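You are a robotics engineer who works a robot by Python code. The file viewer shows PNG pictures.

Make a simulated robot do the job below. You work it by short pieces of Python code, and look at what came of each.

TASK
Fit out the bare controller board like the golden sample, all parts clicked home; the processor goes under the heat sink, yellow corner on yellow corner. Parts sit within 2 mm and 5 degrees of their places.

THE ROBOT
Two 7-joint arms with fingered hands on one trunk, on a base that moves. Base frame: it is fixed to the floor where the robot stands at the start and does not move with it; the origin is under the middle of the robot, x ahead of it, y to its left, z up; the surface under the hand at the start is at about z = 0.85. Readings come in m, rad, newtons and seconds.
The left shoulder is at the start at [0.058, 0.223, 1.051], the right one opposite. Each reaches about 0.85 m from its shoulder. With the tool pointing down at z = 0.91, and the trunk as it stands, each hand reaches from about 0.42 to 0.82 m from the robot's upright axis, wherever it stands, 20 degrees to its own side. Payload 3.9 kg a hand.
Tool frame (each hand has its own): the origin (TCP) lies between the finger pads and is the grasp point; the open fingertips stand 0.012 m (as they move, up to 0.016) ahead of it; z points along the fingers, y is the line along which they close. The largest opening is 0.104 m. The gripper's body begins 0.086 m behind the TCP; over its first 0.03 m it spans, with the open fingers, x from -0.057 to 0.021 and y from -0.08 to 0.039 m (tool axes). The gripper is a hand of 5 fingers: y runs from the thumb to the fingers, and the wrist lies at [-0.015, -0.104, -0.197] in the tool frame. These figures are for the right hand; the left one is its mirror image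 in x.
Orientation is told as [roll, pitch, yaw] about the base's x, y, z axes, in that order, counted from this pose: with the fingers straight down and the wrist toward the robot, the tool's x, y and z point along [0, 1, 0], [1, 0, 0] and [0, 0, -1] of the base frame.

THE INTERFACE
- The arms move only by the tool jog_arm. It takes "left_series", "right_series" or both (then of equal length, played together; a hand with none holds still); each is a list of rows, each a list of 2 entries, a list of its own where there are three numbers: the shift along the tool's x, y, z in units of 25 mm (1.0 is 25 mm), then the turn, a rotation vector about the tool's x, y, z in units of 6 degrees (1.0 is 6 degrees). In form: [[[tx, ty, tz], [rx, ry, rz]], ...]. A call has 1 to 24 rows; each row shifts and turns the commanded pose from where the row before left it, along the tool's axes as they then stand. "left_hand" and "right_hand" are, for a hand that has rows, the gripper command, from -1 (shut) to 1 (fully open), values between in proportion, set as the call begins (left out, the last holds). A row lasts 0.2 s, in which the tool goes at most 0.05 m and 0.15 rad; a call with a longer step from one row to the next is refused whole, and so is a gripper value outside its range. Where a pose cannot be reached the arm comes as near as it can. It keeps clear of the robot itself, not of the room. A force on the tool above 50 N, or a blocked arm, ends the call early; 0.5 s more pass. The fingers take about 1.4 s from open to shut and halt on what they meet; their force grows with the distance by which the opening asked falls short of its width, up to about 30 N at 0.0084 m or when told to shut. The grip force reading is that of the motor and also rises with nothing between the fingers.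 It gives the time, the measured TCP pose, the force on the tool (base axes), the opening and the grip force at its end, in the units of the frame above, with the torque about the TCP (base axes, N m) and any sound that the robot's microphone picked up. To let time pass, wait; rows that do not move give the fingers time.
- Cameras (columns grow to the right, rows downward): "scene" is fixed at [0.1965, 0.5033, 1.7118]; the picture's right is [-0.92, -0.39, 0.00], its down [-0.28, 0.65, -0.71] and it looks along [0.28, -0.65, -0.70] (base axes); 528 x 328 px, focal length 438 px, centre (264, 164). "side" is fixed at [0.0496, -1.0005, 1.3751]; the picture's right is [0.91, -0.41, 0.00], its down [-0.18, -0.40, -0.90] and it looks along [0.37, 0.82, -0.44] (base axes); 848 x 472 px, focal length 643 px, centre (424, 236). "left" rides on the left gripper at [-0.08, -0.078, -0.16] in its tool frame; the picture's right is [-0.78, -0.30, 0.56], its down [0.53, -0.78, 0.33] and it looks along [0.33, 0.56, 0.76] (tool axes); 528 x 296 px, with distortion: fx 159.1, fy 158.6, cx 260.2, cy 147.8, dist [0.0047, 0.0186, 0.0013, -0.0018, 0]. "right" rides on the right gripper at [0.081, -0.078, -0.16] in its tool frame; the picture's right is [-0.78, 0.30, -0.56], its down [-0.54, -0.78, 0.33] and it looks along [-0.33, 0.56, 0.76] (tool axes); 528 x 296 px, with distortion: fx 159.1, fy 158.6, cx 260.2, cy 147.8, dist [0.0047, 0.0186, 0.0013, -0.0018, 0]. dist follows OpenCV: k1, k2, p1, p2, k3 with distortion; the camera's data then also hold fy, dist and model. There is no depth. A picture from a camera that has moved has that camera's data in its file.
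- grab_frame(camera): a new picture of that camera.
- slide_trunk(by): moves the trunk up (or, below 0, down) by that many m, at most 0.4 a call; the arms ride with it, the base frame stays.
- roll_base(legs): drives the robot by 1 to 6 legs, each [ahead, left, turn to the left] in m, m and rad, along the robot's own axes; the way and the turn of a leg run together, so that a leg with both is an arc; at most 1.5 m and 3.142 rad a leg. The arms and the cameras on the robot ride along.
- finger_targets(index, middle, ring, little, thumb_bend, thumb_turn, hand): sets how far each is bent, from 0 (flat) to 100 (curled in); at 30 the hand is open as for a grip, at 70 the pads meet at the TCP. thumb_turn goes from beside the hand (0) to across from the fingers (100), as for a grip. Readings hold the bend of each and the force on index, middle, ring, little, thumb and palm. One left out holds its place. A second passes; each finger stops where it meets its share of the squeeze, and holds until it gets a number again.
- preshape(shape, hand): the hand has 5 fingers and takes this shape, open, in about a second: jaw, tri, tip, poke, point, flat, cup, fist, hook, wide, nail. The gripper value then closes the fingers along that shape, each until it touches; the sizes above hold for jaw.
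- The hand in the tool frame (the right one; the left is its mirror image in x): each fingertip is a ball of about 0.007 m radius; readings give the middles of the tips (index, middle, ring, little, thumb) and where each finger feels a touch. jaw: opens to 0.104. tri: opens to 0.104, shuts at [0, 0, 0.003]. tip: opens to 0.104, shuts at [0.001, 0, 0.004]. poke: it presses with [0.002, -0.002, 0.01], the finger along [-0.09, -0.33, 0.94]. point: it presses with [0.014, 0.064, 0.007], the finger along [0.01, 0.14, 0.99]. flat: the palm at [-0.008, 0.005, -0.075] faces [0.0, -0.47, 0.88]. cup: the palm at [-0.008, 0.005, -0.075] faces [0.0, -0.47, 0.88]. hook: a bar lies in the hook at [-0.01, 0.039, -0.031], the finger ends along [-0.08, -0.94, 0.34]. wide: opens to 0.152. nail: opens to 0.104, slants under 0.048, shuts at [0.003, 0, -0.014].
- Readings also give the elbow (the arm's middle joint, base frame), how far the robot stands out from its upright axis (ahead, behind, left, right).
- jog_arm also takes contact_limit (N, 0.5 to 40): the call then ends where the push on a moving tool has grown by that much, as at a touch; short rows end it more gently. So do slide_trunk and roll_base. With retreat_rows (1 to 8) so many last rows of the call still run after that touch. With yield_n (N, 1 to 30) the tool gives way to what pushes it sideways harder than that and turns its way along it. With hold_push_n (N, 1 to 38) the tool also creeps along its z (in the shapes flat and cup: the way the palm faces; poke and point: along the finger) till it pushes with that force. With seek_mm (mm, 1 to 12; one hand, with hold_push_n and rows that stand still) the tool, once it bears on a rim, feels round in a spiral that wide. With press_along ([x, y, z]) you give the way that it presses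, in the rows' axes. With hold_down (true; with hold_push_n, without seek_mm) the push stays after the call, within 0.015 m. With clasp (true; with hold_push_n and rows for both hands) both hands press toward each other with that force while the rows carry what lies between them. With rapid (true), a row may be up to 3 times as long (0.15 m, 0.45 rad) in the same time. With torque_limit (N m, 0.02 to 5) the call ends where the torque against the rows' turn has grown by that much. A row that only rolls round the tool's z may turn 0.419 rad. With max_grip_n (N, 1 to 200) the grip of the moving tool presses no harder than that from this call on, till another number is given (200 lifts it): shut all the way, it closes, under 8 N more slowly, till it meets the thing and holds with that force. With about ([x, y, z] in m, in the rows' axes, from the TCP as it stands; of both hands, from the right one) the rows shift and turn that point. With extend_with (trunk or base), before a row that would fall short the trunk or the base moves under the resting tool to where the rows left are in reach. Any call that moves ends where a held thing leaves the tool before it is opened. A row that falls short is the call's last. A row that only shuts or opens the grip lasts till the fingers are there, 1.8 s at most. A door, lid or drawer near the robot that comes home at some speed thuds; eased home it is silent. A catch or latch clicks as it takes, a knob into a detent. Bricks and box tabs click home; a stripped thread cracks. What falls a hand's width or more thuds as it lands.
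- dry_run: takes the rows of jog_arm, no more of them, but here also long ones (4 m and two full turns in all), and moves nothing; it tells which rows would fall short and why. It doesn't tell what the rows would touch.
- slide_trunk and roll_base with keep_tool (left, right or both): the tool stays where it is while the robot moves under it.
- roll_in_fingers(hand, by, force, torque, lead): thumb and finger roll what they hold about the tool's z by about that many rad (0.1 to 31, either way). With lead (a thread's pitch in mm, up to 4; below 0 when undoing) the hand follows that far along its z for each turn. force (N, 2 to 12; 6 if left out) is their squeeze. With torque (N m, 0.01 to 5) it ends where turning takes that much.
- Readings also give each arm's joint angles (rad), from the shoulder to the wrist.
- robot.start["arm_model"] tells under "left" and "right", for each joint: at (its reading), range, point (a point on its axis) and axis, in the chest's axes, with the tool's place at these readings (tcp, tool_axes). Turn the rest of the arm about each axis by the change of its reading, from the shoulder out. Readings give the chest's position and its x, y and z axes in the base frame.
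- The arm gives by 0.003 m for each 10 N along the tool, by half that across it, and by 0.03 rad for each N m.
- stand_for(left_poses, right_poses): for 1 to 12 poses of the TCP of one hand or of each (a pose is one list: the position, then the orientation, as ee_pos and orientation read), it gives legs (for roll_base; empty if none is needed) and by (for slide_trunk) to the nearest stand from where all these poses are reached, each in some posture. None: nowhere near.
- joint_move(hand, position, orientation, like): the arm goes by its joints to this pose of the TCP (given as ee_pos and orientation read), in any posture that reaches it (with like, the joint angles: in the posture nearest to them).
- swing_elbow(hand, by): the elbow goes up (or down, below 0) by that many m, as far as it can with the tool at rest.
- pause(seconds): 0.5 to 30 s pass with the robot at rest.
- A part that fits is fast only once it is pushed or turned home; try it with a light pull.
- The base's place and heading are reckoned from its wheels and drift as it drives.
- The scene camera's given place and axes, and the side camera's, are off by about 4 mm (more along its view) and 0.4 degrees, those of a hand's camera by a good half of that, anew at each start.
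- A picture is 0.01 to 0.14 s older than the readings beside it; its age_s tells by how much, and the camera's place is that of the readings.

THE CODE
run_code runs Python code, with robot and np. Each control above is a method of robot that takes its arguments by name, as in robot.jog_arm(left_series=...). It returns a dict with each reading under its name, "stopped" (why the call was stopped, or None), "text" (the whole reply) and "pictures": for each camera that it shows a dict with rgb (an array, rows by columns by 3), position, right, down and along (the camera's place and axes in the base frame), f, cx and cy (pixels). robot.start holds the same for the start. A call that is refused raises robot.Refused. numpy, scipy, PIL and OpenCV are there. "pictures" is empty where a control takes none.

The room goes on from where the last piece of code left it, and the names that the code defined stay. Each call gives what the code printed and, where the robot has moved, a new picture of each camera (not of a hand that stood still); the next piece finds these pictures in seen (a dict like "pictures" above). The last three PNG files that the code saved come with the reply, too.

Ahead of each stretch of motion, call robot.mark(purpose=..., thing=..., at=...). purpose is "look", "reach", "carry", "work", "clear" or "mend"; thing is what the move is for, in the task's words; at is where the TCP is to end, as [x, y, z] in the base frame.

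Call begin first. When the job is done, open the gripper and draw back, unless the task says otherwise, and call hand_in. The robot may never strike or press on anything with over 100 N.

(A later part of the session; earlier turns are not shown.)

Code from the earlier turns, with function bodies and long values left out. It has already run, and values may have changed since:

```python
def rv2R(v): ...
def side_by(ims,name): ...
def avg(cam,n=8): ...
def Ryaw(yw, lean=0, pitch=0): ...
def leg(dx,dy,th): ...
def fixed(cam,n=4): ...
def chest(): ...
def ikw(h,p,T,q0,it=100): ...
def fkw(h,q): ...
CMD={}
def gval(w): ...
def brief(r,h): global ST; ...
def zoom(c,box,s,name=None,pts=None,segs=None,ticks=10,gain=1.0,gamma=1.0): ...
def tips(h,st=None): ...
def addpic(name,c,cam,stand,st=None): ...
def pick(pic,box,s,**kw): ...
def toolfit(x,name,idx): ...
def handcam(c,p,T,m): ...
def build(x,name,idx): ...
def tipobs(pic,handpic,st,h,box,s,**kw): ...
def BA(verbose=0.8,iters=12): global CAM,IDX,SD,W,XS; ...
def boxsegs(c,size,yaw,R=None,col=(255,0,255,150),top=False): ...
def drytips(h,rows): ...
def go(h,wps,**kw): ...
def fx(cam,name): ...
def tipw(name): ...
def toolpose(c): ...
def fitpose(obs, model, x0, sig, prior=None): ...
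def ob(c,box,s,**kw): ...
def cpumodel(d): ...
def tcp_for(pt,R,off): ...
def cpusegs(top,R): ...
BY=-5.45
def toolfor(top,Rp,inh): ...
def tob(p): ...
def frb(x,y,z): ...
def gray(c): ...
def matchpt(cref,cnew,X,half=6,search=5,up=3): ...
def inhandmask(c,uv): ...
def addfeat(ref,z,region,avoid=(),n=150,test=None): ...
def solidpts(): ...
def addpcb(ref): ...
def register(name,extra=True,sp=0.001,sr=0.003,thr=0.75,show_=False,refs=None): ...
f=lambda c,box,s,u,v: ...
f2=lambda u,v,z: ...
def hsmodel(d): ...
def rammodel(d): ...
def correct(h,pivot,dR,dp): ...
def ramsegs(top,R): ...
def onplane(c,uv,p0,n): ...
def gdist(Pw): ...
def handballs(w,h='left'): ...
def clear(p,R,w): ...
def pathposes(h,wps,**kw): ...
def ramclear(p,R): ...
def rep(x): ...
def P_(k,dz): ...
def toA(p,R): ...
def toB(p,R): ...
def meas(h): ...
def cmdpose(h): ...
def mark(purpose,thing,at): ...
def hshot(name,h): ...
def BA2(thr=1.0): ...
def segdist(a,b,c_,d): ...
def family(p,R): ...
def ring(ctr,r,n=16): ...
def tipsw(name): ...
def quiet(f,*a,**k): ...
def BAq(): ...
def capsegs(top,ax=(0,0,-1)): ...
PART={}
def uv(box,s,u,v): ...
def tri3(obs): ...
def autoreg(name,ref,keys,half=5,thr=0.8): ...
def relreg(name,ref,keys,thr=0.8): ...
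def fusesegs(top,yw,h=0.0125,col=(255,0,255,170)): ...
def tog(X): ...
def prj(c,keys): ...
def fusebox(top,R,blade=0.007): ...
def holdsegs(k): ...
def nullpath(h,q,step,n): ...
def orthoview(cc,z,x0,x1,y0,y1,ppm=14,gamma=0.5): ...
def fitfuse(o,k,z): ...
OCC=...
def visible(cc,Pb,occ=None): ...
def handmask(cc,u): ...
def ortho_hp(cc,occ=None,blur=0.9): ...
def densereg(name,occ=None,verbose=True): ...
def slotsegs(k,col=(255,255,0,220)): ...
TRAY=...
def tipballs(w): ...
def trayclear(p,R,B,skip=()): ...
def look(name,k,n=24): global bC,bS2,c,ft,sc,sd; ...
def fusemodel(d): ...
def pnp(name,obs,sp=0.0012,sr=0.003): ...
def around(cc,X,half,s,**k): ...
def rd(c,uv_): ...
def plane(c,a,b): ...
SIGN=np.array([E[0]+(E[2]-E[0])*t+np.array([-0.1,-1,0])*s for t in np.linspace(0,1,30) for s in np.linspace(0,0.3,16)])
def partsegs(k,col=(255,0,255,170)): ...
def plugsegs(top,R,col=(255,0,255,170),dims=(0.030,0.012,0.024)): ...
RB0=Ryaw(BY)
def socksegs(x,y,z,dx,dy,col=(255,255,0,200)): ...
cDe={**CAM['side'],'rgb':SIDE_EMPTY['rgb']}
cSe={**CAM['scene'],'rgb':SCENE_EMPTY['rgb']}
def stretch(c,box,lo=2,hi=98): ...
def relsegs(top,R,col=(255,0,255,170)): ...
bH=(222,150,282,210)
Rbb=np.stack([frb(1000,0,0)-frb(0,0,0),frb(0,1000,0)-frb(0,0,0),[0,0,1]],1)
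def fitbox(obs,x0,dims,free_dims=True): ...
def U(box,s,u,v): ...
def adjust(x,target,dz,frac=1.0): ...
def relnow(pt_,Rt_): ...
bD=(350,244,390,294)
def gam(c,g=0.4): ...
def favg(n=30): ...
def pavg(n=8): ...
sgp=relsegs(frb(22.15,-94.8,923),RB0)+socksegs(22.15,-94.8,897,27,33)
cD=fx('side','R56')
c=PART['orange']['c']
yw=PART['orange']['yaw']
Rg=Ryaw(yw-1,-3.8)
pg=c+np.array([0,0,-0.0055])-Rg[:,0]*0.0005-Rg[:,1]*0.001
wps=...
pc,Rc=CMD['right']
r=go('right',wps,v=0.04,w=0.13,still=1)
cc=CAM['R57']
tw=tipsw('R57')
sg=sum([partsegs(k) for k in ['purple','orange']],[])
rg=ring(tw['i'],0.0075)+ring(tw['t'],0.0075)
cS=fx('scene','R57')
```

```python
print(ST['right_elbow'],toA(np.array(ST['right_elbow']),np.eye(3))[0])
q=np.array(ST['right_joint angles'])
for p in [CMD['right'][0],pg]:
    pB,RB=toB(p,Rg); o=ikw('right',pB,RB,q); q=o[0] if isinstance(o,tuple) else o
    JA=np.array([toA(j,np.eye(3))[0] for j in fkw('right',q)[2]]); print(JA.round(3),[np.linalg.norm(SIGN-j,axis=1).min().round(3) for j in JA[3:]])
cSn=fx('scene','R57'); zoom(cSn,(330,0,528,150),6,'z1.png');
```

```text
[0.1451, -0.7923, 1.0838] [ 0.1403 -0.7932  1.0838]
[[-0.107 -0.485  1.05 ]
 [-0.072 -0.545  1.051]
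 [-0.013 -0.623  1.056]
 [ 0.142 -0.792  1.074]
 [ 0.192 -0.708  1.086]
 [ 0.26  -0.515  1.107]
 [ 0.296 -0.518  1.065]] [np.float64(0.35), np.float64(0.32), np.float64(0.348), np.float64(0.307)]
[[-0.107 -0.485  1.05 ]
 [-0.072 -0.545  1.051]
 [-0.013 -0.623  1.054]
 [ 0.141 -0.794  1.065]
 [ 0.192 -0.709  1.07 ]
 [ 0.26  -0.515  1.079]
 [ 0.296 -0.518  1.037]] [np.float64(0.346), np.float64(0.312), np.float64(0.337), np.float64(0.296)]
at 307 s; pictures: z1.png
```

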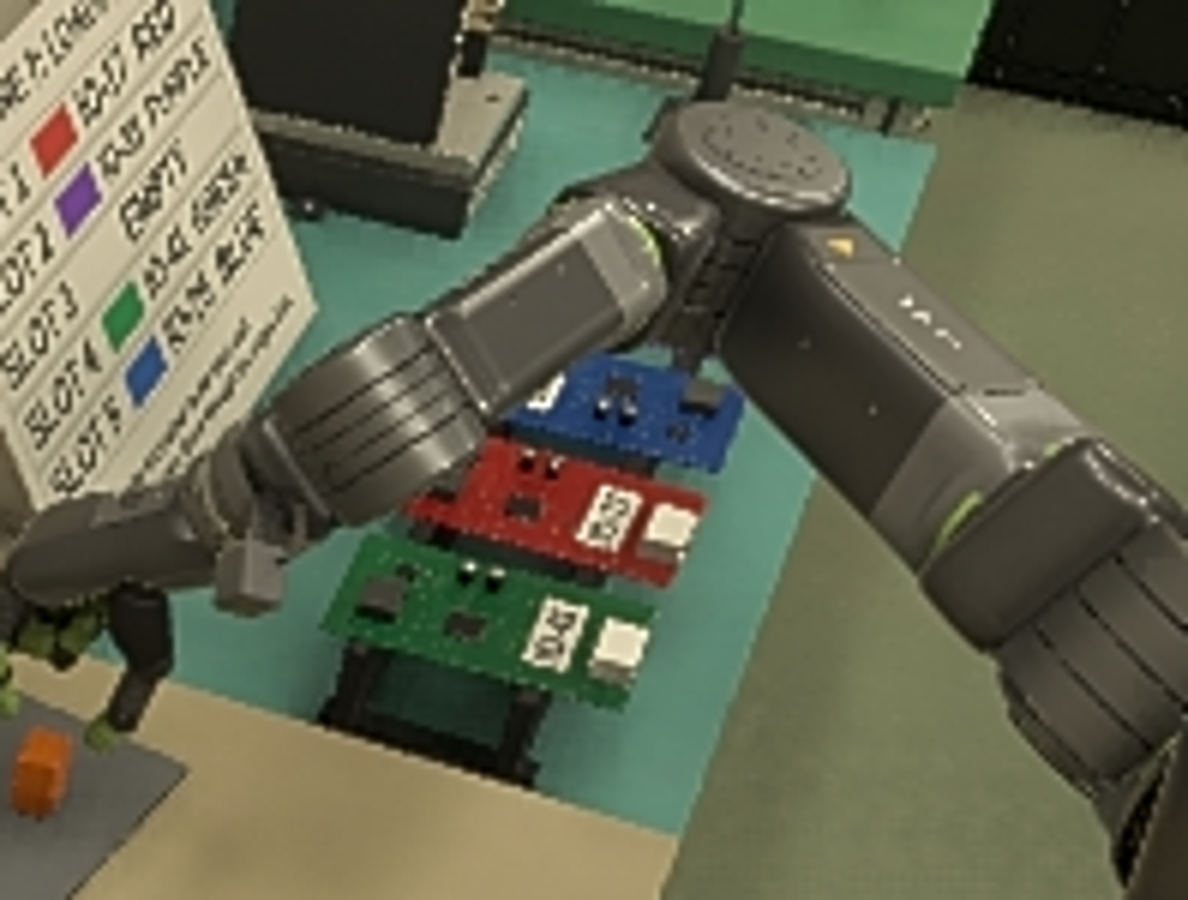

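```python
pg2=pg+np.array([0.0003,0.0002,0.0008])
r=go('right',[(pg2,Rg)],v=0.009,contact_limit=4)
print(meas('right')[0],pg2,r['right_elbow'])
if r['stopped'] is None:
    pc,Rc=CMD['right']
    r=go('right',[(pc,Rc)],n=1,grip=-1,still=4,max_grip_n=7)
hshot('R58','right')
print(meas('right'))
cc=CAM['R58']; tw=tipsw('R58'); print(tw,(tw['i']+tw['t'])/2)
rg=ring(tw['i'],0.0075)+ring(tw['t'],0.0075)
cS=fx('scene','R58')
side_by([around(cS,PART['orange']['c'],22,16,segs=sg+rg),around(cS,PART['orange']['c'],22,16)],'z2.png')
side_by([around(cc,PART['orange']['c'],40,10,segs=sg+rg),around(cc,PART['orange']['c'],40,10)],'z1.png')
```

```text
stopped: None | t: 308.6 | ee_pos: [0.3792, -0.5064, 0.8899] | orientation: [0.003, -0.064, -0.07] | contact_force: [0.2, -0.1, -0.8] | moment: [0.0, -0.01, 0.01] | gripper_width: 0.0351 | gripper_force: 0.0 | bend: [57.0, 93.0, 95.0, 96.0, 56.0, 100.0] | finger forces: [0.0, 0.0, 0.0, 0.1, 0.0, 0.1] | fingertips: [[-0.0001, 0.0239, 0.0044], [-0.0086, -0.0047, -0.0483], [-0.0245, -0.007, -0.0556], [-0.0361, -0.0077, -0.0616], [0.0, -0.0254, 0.0032]] | joint angles: [2.299, 1.415, -2.063, 2.152, 0.983, -1.408, 1.37] | right joints allow a turn about the tool's z of: [1.92, -4.014]
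  miss mm [-0.2 -0.3  0. ] deg [0.18 0.12 0.12] rows 6
[ 0.3785 -0.5107  0.8899] [ 0.3787 -0.5104  0.8899] [0.1461, -0.791, 1.0785]
stopped: None | t: 310.6 | ee_pos: [0.3803, -0.5063, 0.8905] | orientation: [0.003, -0.064, -0.07] | contact_force: [0.2, -0.6, 0.2] | mean force: [-0.12, -0.07, 0.06] | moment: [-0.01, -0.02, -0.03] | gripper_width: 0.0171 | gripper_force: 6.7 | bend: [65.0, 99.0, 100.0, 100.0, 62.0, 100.0] | finger forces: [6.3, 0.0, 0.0, 0.0, 6.5, 0.0] | fingertips: [[-0.0003, 0.0133, 0.0041], [-0.0072, -0.0032, -0.0561], [-0.0242, -0.0058, -0.064], [-0.0353, -0.0068, -0.0683], [-0.0008, -0.0171, 0.0028]] | touch: [[0.0003, 0.0092, 0.0045], -, -, -, [0.0002, -0.0117, 0.003]] | joint angles: [2.299, 1.414, -2.061, 2.154, 0.983, -1.41, 1.374] | right joints allow a turn about the tool's z of: [1.92, -4.014]
  miss mm [ 0.9 -0.2  0.6] deg [0.18 0.12 0.12] rows 5
(array([ 0.3796, -0.5106,  0.8905]), array([[ 0.0839,  0.9944,  0.064 ],
       [ 0.9965, -0.0839, -0.0024],
       [ 0.003 ,  0.064 , -0.9979]]))
{'i': array([ 0.3925, -0.5119,  0.8869]), 't': array([ 0.3622, -0.5098,  0.8863])} [ 0.3774 -0.5109  0.8866]
at 311 s; pictures: scene, right, side, z2.png, z1.png
```

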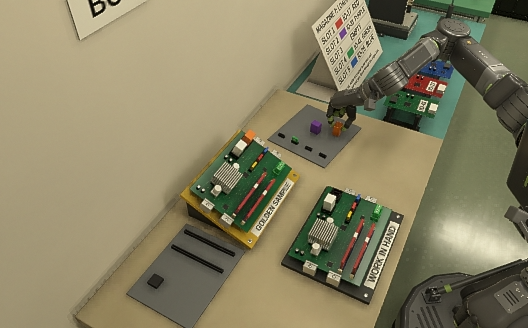

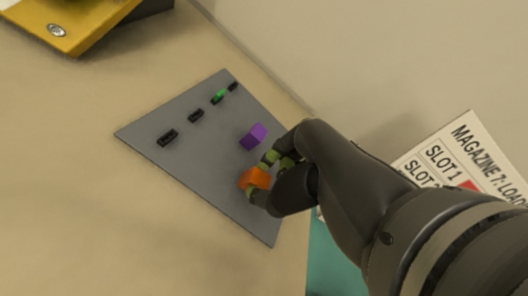

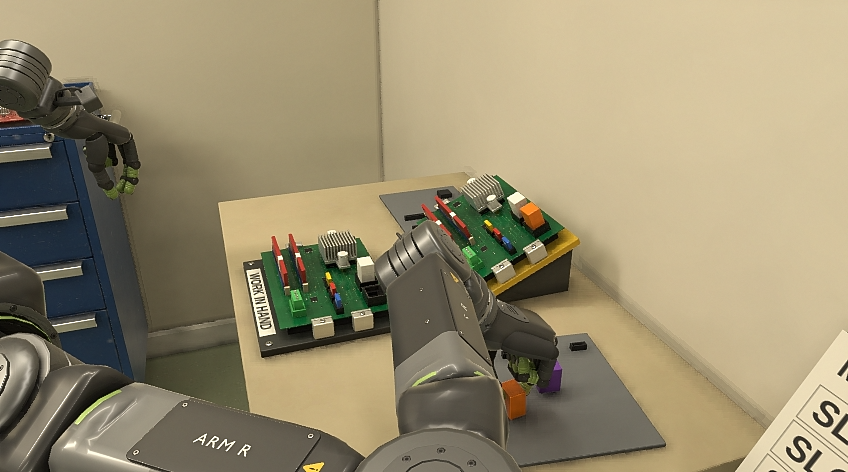

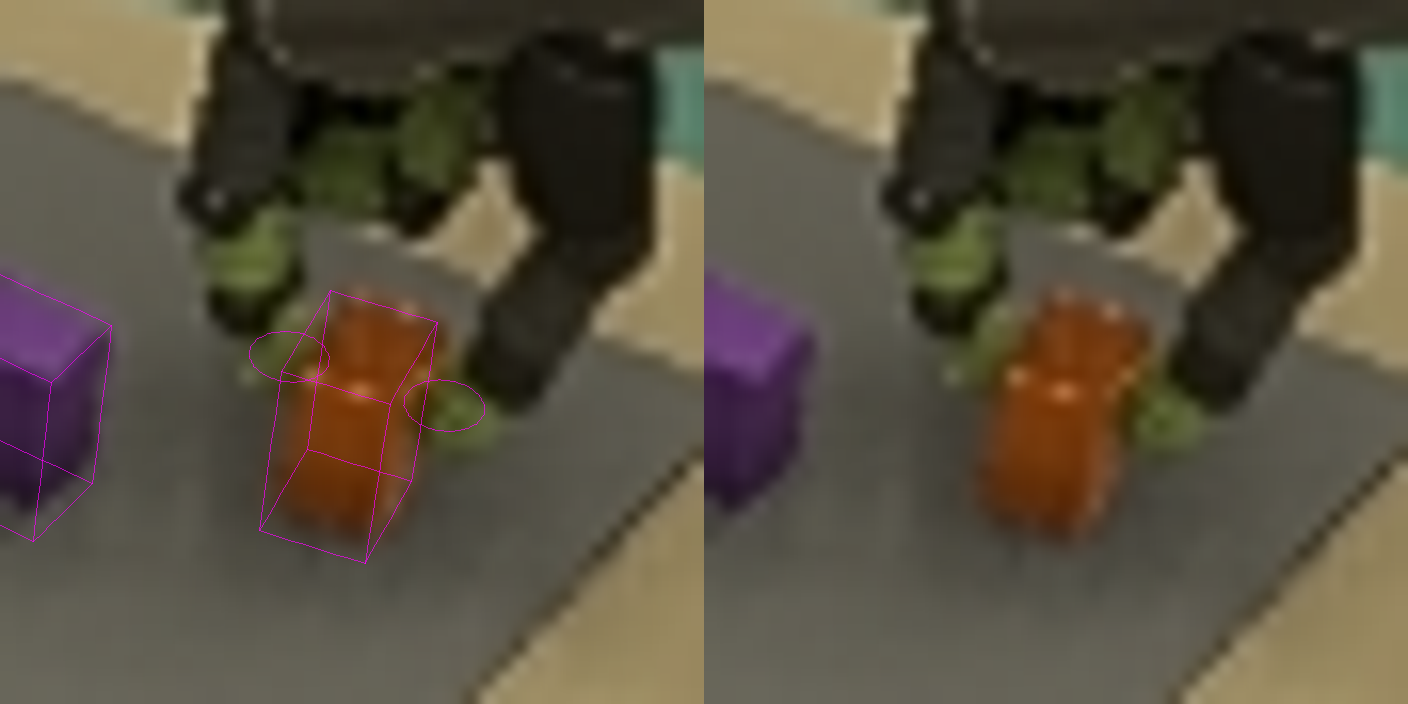

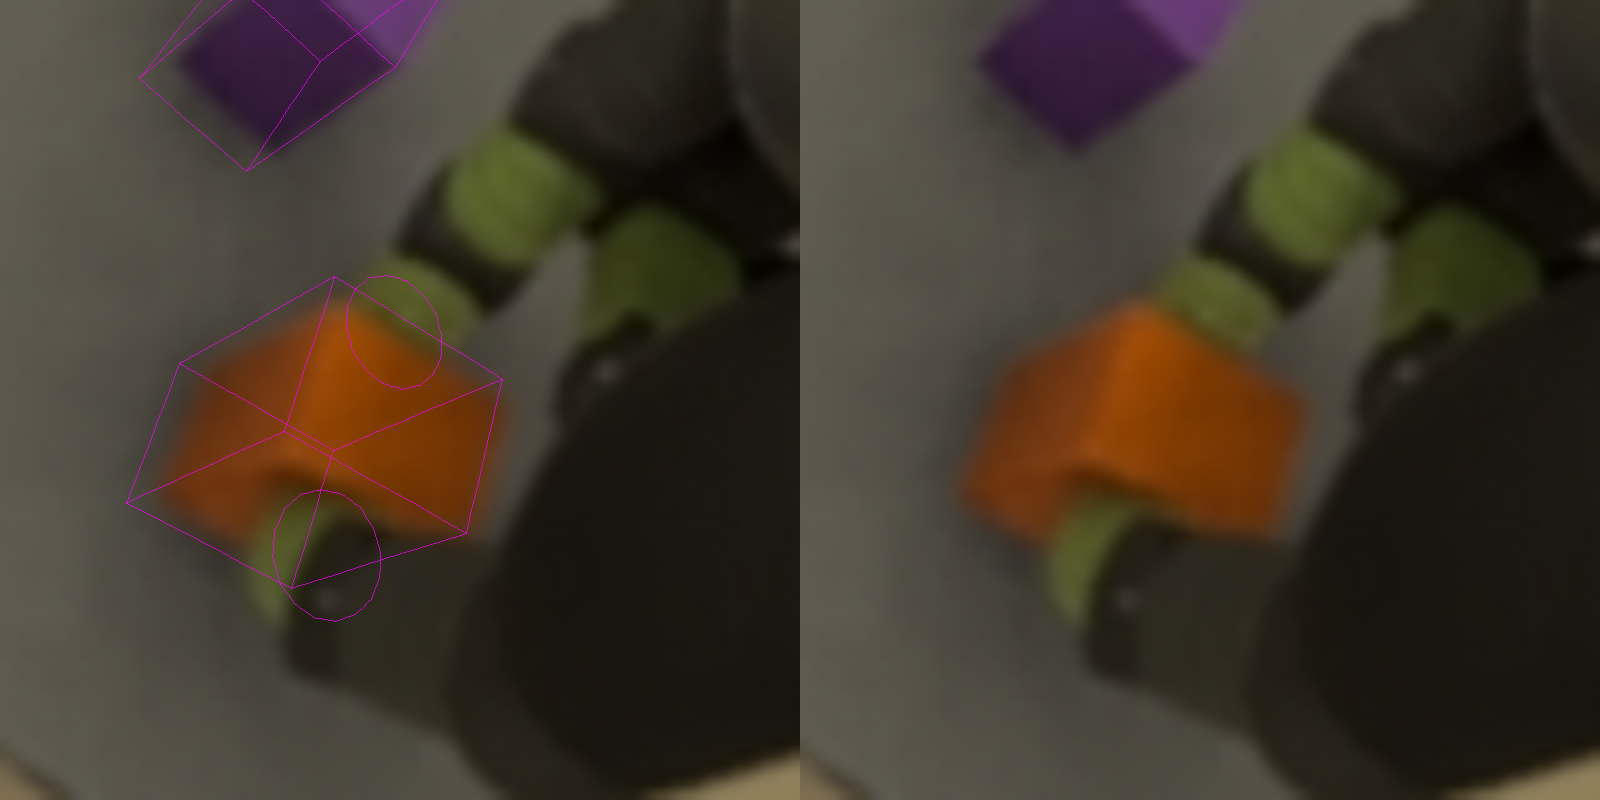

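```python
pc,Rc=CMD['right']; pm,Rm=meas('right')
inh=np.array([-0.0003,-0.0012,-0.0046])
print(Rm.T@(PART['orange']['c']-pm)*1000)
Rhov=Ryaw(BY-0.6,-3.8)
phov=frb(21.6,-140.4,940.5)-Rhov@inh
wps=[(pc+[0,0,0.058],Rc),(np.array([0.345,-0.375,0.962]),Ryaw(-5.5,-3.8)),(phov+[0.002,-0.012,0.022],Rhov),(phov,Rhov)]
mark('carry','orange relay',phov-[0,0,0.018])
r=go('right',[(pc+[0,0,0.014],Rc)],v=0.006,contact_limit=6,grip=-1,max_grip_n=18)
if r['stopped'] is None and r['right_gripper_width']>0.013:
    r=go('right',wps,v=0.032,w=0.12,still=1)
    hshot('R59','right')
    cc=densereg('R59'); pt_,Rt_=cc['tool']; top0=pt_+Rt_@inh; print(tob(top0))
    sgp=relsegs(top0,RB0)+socksegs(22.0,-139.4,897,27,33)
    SIDE_NOW=avg('side',20); SCENE_NOW=avg('scene',20)
    cD={**CAM['side'],'rgb':SIDE_NOW['rgb']}; cS={**CAM['scene'],'rgb':SCENE_NOW['rgb']}
    bD=(355,248,395,308); bS=(318,170,350,210); bH=(222,150,282,210)
    side_by([zoom(cD,bD,14,segs=sgp,gamma=0.6),zoom(cD,bD,14,gamma=0.6)],'z1.png')
    side_by([zoom(cS,bS,18,segs=sgp,gamma=0.6),zoom(cS,bS,18,gamma=0.6)],'z2.png')
    side_by([zoom(cc,bH,14,segs=sgp,gamma=0.6),zoom(cc,bH,14,gamma=0.6)],'z3.png')
```

```text
[ 0.4458  0.0432 -4.1356]
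stopped: None | t: 312.2 | ee_pos: [0.3789, -0.5066, 0.9036] | orientation: [0.003, -0.064, -0.07] | contact_force: [0.1, 0.8, -1.0] | moment: [0.04, 0.02, 0.05] | gripper_width: 0.0141 | gripper_force: 18.1 | bend: [65.0, 100.0, 100.0, 100.0, 63.0, 99.0] | finger forces: [16.0, 0.0, 0.0, 0.0, 16.1, 0.0] | fingertips: [[-0.0003, 0.0133, 0.0041], [-0.0074, -0.0027, -0.059], [-0.0251, -0.004, -0.0651], [-0.0367, -0.0058, -0.0699], [0.0043, -0.0174, 0.0029]] | touch: [[0.0012, 0.0092, 0.0034], -, -, -, [0.0031, -0.0119, 0.0022]] | joint angles: [2.318, 1.412, -2.035, 2.149, 1.014, -1.438, 1.349] | right joints allow a turn about the tool's z of: [1.92, -4.014]
  miss mm [-0.5 -0.5 -0.3] deg [0.18 0.12 0.12] rows 5
stopped: None | t: 316.0 | ee_pos: [0.3078, -0.2395, 0.935] | orientation: [-0.004, -0.066, -0.089] | contact_force: [0.1, 0.5, 0.3] | moment: [0.02, 0.0, 0.01] | gripper_width: 0.014 | gripper_force: 17.9 | bend: [64.0, 100.0, 100.0, 100.0, 62.0, 100.0] | finger forces: [17.3, 0.1, 0.0, 0.0, 17.3, 0.1] | fingertips: [[-0.0003, 0.0133, 0.0041], [-0.0074, -0.0027, -0.059], [-0.0251, -0.004, -0.0651], [-0.0367, -0.0058, -0.0699], [0.0007, -0.0159, 0.002]] | touch: [[-0.0003, 0.0101, 0.0033], -, -, -, [-0.0003, -0.0107, 0.0024]] | joint angles: [2.257, 0.508, -1.943, 1.874, 1.295, -1.585, 1.927] | right joints allow a turn about the tool's z of: [1.745, -4.189]
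  miss mm [-0.4 -0.3 -1. ] deg [-0.23  0.04  0.12] rows 14
pnp R59 69 median px 0.36 tool-cmd [-0.7  1.2  0.8] mrad [0.3 0.3 3.1]
[  20.8 -139.3  941.3]
at 316 s; pictures: scene, right, side, z1.png, z2.png, z3.png
```

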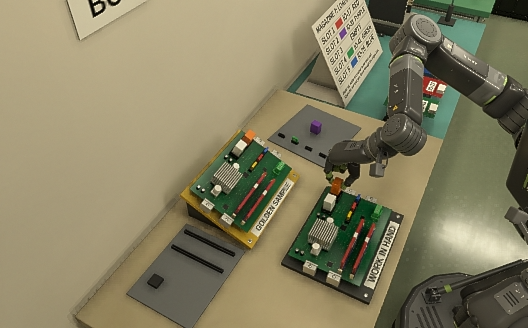

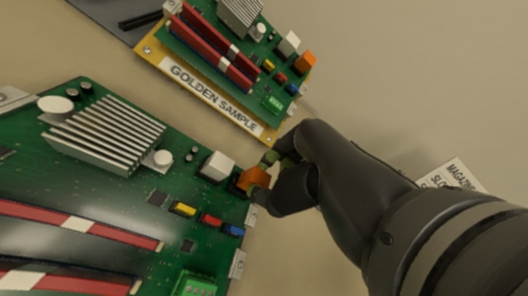

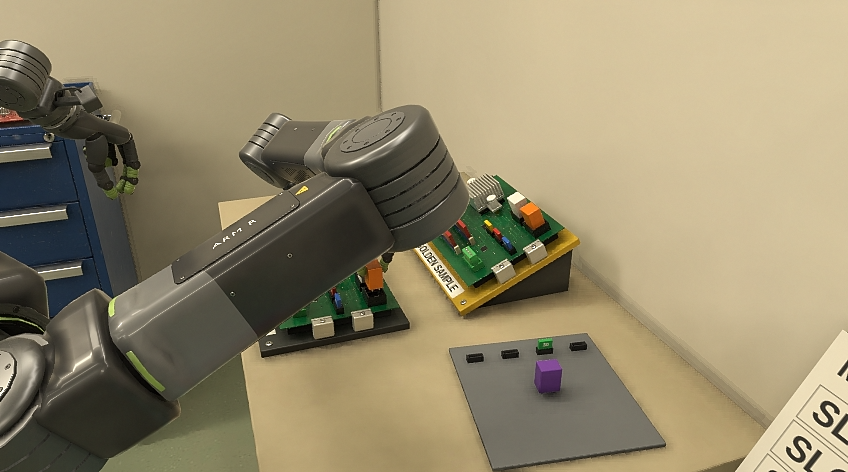

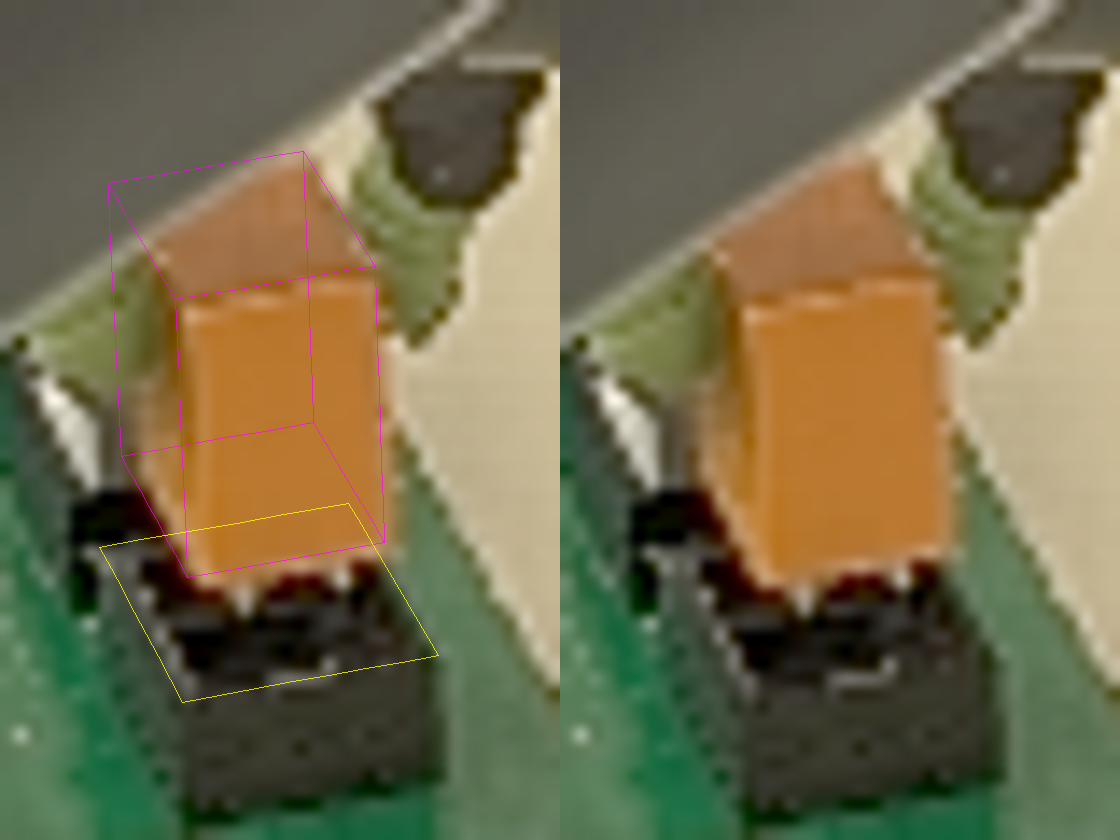

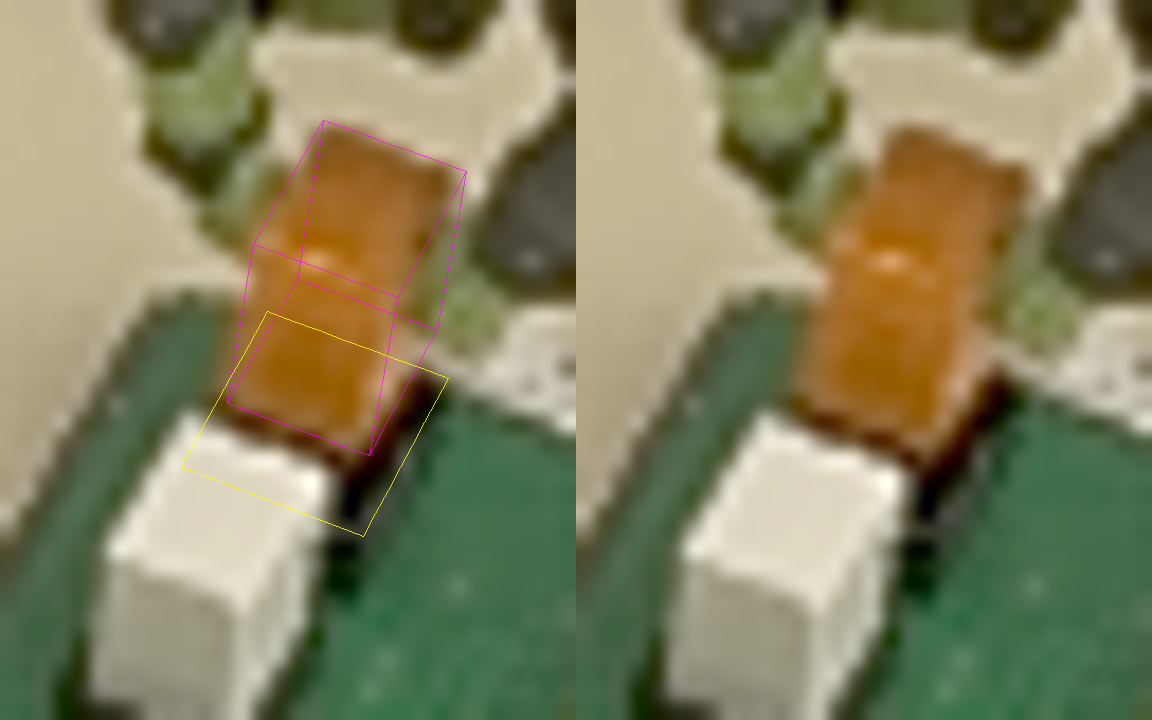

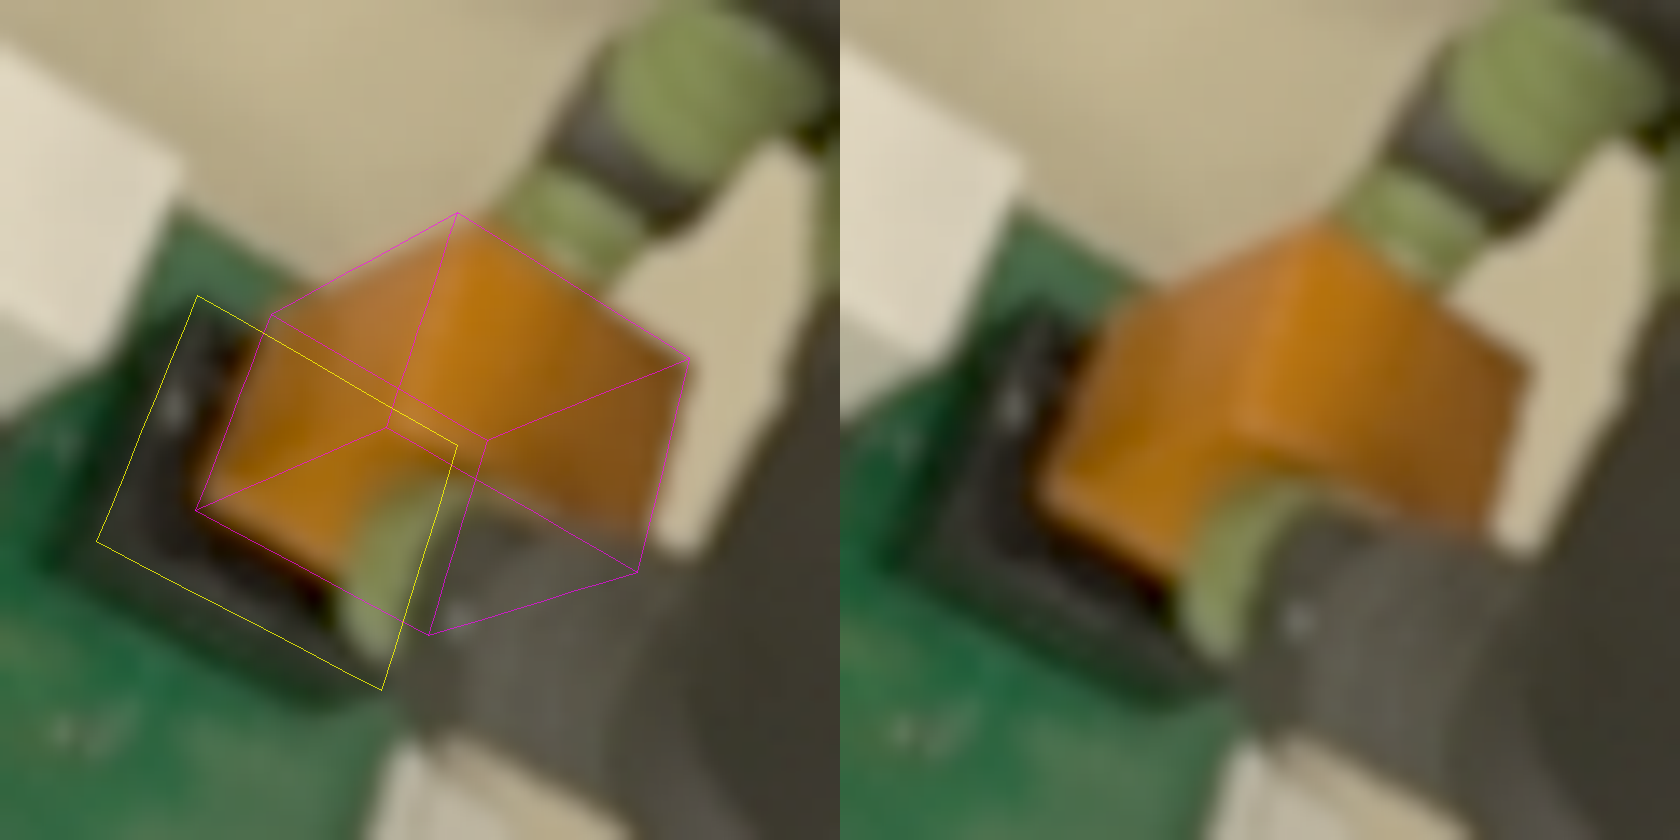

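```python
obsR=[(cD,k,U(bD,14,*u),0.35) for k,u in [((1,1,0),(308,152)),((-1,-1,0),(182,308)),((1,-1,0),(378,274)),((-1,-1,1),(202,592)),((1,-1,1),(395,555)),((-1,1,1),(138,470))]]
obsR+=[(cS,k,U(bS,18,*u),0.4) for k,u in [((1,1,0),(250,245)),((-1,1,0),(394,300)),((-1,-1,0),(458,170)),((1,-1,0),(319,120)),((1,1,1),(219,410)),((-1,1,1),(359,465))]]
obsR+=[(cc,k,U(bH,14,*u),0.5) for k,u in [((1,1,0),(480,210)),((1,-1,0),(695,365)),((-1,1,0),(400,425)),((-1,1,1),(197,497)),((1,1,1),(278,312))]]
xr=fitbox(obsR,tob(top0),np.array([20.3,26.4,33]))
bD2=(352,266,390,304)
obsS=[(cDe,k,U(bD2,22,*u),0.4) for k,u in [((-1,1,0),(222,468)),((1,1,0),(615,398)),((1,-1,0),(752,640)),((-1,-1,0),(355,712))]]
obsS+=[(cSe,k,U((314,180),18,*u),0.5) for k,u in [((1,1,0),(253,290)),((-1,1,0),(438,358)),((-1,-1,0),(518,198)),((1,-1,0),(342,132))]]
obsS+=[(cc,k,U(bH,14,*u),0.6) for k,u in [((1,1,0),(198,296)),((-1,1,0),(98,541))]]
xs=fitbox(obsS,np.array([22.0,-139.4,897]),np.array([27,33,15.]))
RelR=Rt_.T@Rbb@rv2R(np.radians(xr[3:6])); RelP=Rt_.T@(frb(*xr[:3])-pt_); print(RelP*1000)
sgp=relnow(pt_,Rt_)+socksegs(22.0,-139.4,897,27,33)
side_by([zoom(cD,bD,12,segs=sgp,gamma=0.6),zoom(cS,bS,18,segs=sgp,gamma=0.6),zoom(cc,bH,12,segs=sgp,gamma=0.6)],'z1.png')
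```

```text
top [  21.35 -140.14  940.97] rot [ 1.07 -1.34 -0.62] dims [20.29 26.06 33.32] bottom [  22.13 -139.52  907.67] sd [0.21 0.24 0.26 0.67 0.51 0.61] rms 0.52
top [  21.96 -139.53  896.75] rot [ 0.15  0.01 -0.05] dims [26.92 33.04 15.  ] bottom [  21.96 -139.49  881.75] sd [0.26 0.42 0.34 1.13 1.31 0.78] rms 0.15
[-1.1324 -0.7044 -4.2326]
pred top [  21.3 -140.1  941. ] bottom [  22.1 -139.5  907.9] rot [ 1.07 -1.34 -0.62]
at 316 s; pictures: z1.png
```

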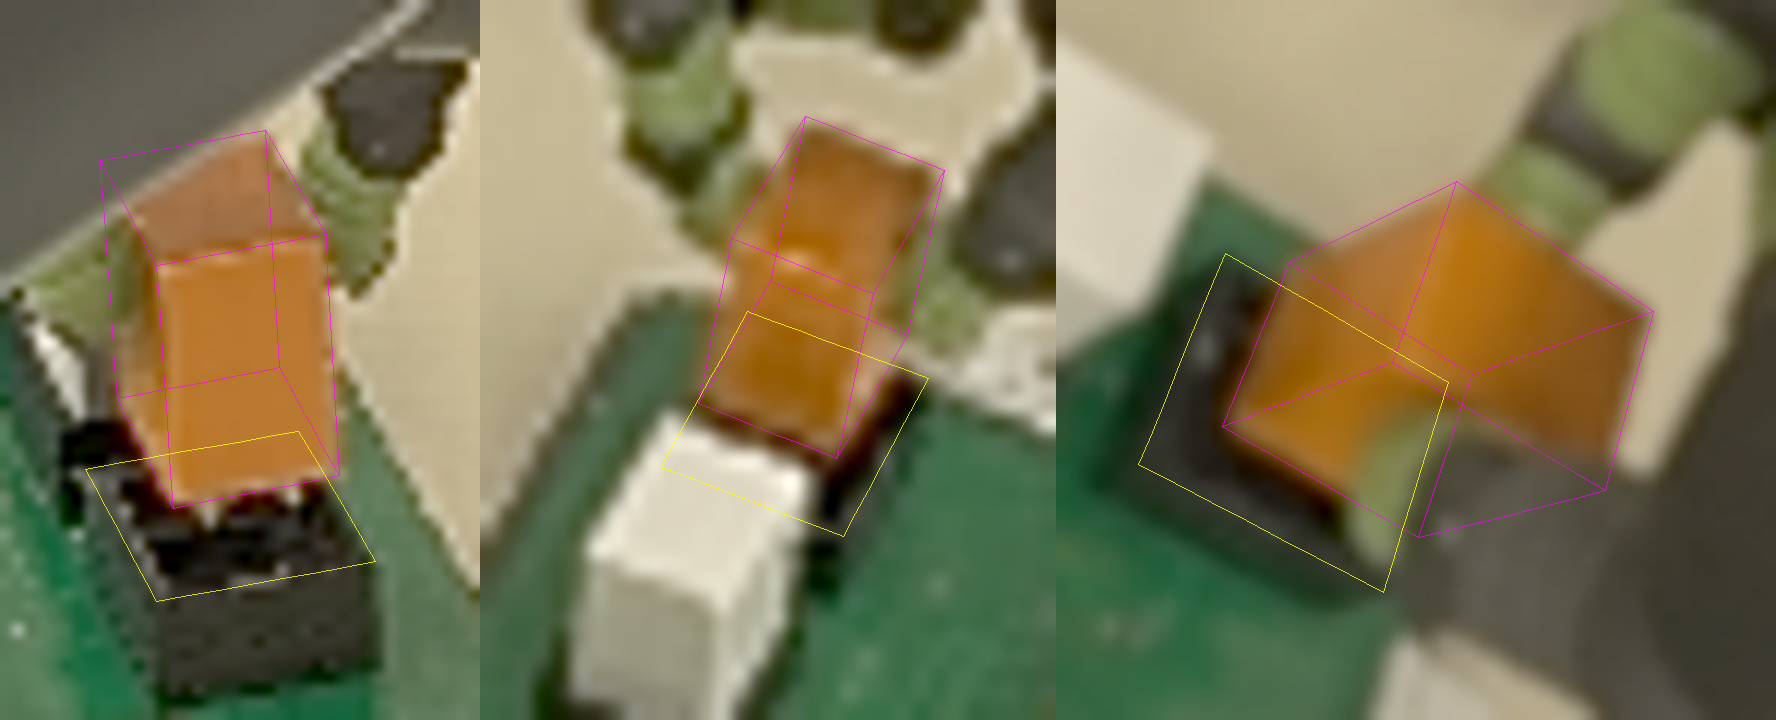

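```python
p1,R1_=adjust(xr,(21.96-0.8,-139.5+0.3),-8.8,1.0)
r=go('right',[(p1+[0,0,0.004],R1_),(p1,R1_)],v=0.0025,blend=0.002,contact_limit=5,still=1)
hshot('R60','right')
cc=densereg('R60'); pt_,Rt_=cc['tool']
sgp=relnow(pt_,Rt_)+socksegs(21.96,-139.5,896.8,27,33)
cD=fx('side','R60'); cS=fx('scene','R60')
side_by([zoom(cD,bD,12,segs=sgp,gamma=0.6),zoom(cS,bS,18,segs=sgp,gamma=0.6),zoom(cc,bH,12,segs=sgp,gamma=0.6)],'z1.png')
```

```text
stopped: None | t: 317.7 | ee_pos: [0.308, -0.2401, 0.9286] | orientation: [-0.014, -0.046, -0.078] | contact_force: [-0.1, 0.8, 2.1] | moment: [0.02, 0.02, -0.01] | gripper_width: 0.014 | gripper_force: 17.5 | bend: [64.0, 100.0, 100.0, 100.0, 62.0, 100.0] | finger forces: [17.6, 0.0, 0.0, 0.1, 17.5, 0.1] | fingertips: [[-0.0003, 0.0133, 0.0041], [-0.0074, -0.0027, -0.059], [-0.0251, -0.004, -0.0651], [-0.0367, -0.0058, -0.0699], [0.0007, -0.0159, 0.002]] | touch: [[0.0006, 0.0102, 0.0036], -, -, -, [-0.0003, -0.0106, 0.0031]] | joint angles: [2.239, 0.508, -1.944, 1.866, 1.299, -1.576, 1.909] | right joints allow a turn about the tool's z of: [1.745, -4.189]
  miss mm [ 0.  -1.8  1.4] deg [ 0.25 -0.2   0.1 ] rows 7
pnp R60 68 median px 0.34 tool-cmd [-0.4  0.1  1.4] mrad [-0.   0.4  2.2]
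pred top [  21.5 -140.3  932.8] bottom [  21.6 -140.1  899.7] rot [ 0.4  -0.18 -0.11]
at 318 s; pictures: scene, right, side, z1.png
```

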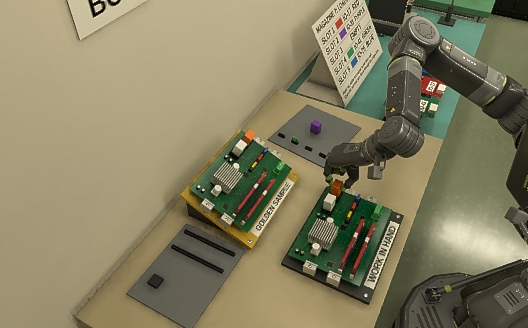

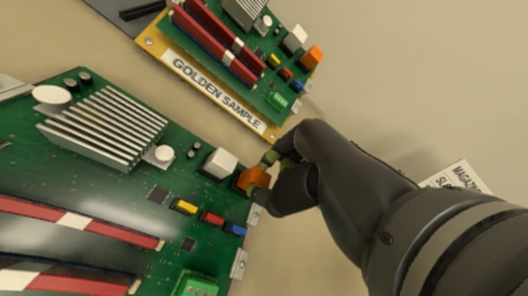

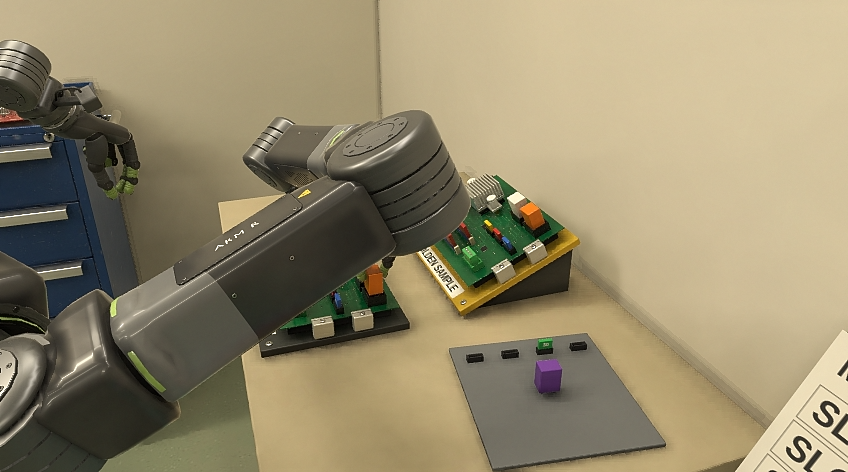

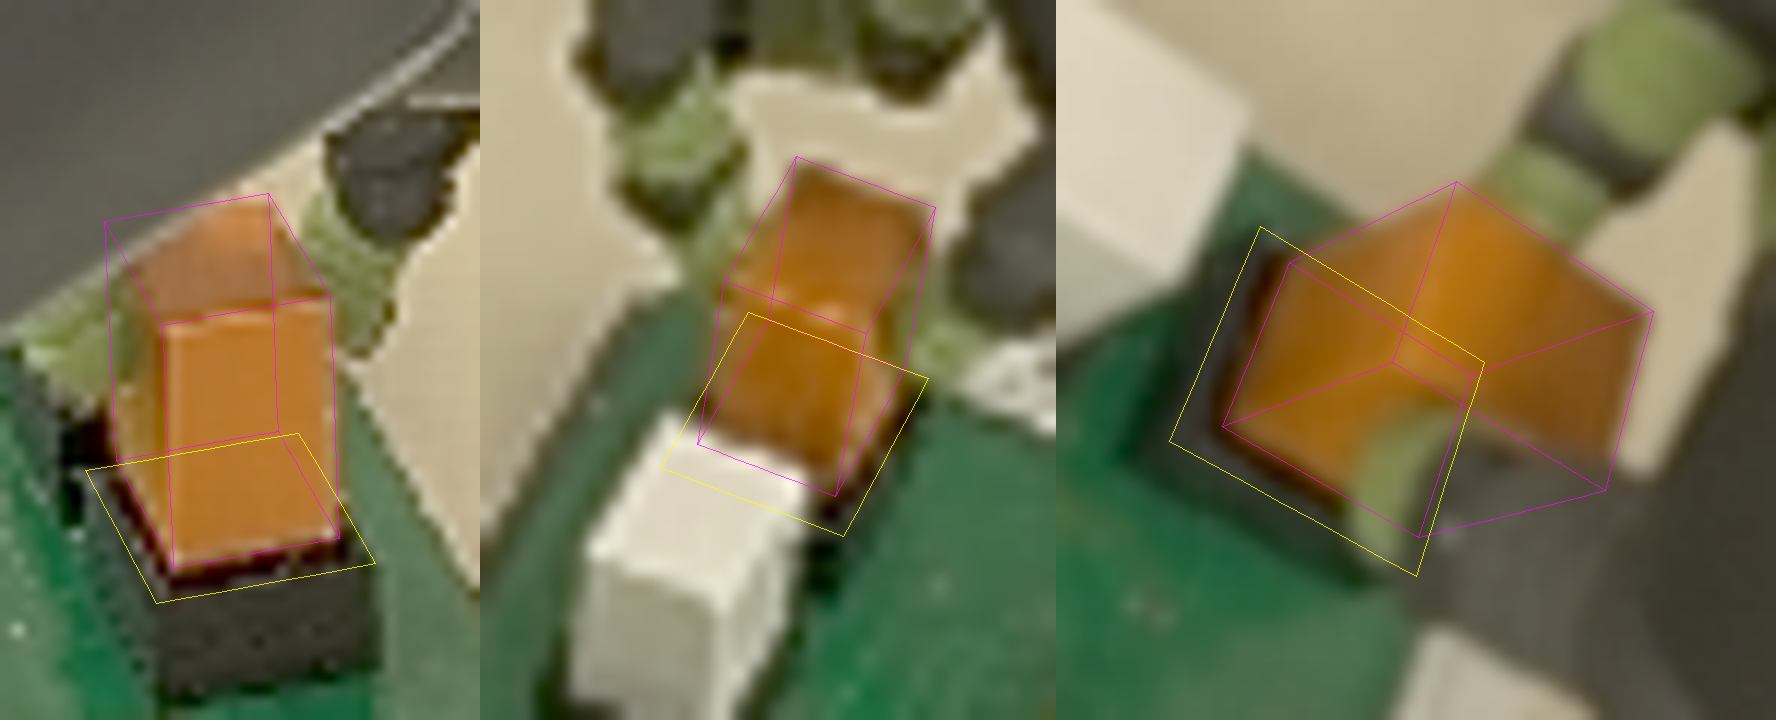

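```python
pc,Rc=CMD['right']
p1=pc+Rbb@np.array([0.0002,0.0005,0])
mark('work','orange relay',p1-[0,0,0.010])
r=go('right',[(p1-[0,0,0.0015],Rc),(p1-[0,0,0.0125],Rc)],v=0.0016,blend=0.001,contact_limit=15,still=2,grip=-1,max_grip_n=20)
print(r.get('heard'),meas('right')[0],CMD['right'][0])
hshot('R61','right')
cc=densereg('R61'); pt_,Rt_=cc['tool']
sgp=relnow(pt_,Rt_)+socksegs(21.96,-139.5,896.8,27,33)
cD=fx('side','R61'); cS=fx('scene','R61')
side_by([zoom(cD,bD,12,segs=sgp,gamma=0.6),zoom(cS,bS,18,segs=sgp,gamma=0.6),zoom(cc,bH,12,segs=sgp,gamma=0.6)],'z1.png')
```

```text
stopped: None | t: 320.2 | ee_pos: [0.3084, -0.2371, 0.9238] | orientation: [-0.011, -0.049, -0.08] | contact_force: [-1.3, -0.5, 15.3] | mean force: [-1.78, -0.86, 14.21] | moment: [-0.03, 0.08, 0.01] | gripper_width: 0.0142 | gripper_force: 20.1 | bend: [65.0, 100.0, 100.0, 100.0, 63.0, 100.0] | finger forces: [20.1, 0.1, 0.0, 0.0, 22.4, 0.1] | fingertips: [[0.0011, 0.0131, 0.0045], [-0.0074, -0.0027, -0.059], [-0.0251, -0.004, -0.0651], [-0.0367, -0.0058, -0.0699], [0.0007, -0.0159, 0.002]] | touch: [[0.001, 0.0104, 0.004], -, -, -, [0.0005, -0.011, 0.0028]] | joint angles: [2.239, 0.503, -1.965, 1.862, 1.292, -1.555, 1.922] | right joints allow a turn about the tool's z of: [1.745, -4.189]
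  miss mm [0.2 0.7 9.1] deg [ 0.41 -0.39 -0.01] rows 12
None [ 0.3115 -0.2404  0.9238] [ 0.3113 -0.2411  0.9147]
pnp R61 68 median px 0.3 tool-cmd [0.1 0.5 9.1] mrad [-0.2  0.6  2.9]
pred top [  22.2 -139.3  928. ] bottom [  22.4 -139.   894.9] rot [ 0.59 -0.42 -0.16]
at 320 s; pictures: scene, right, side, z1.png
```

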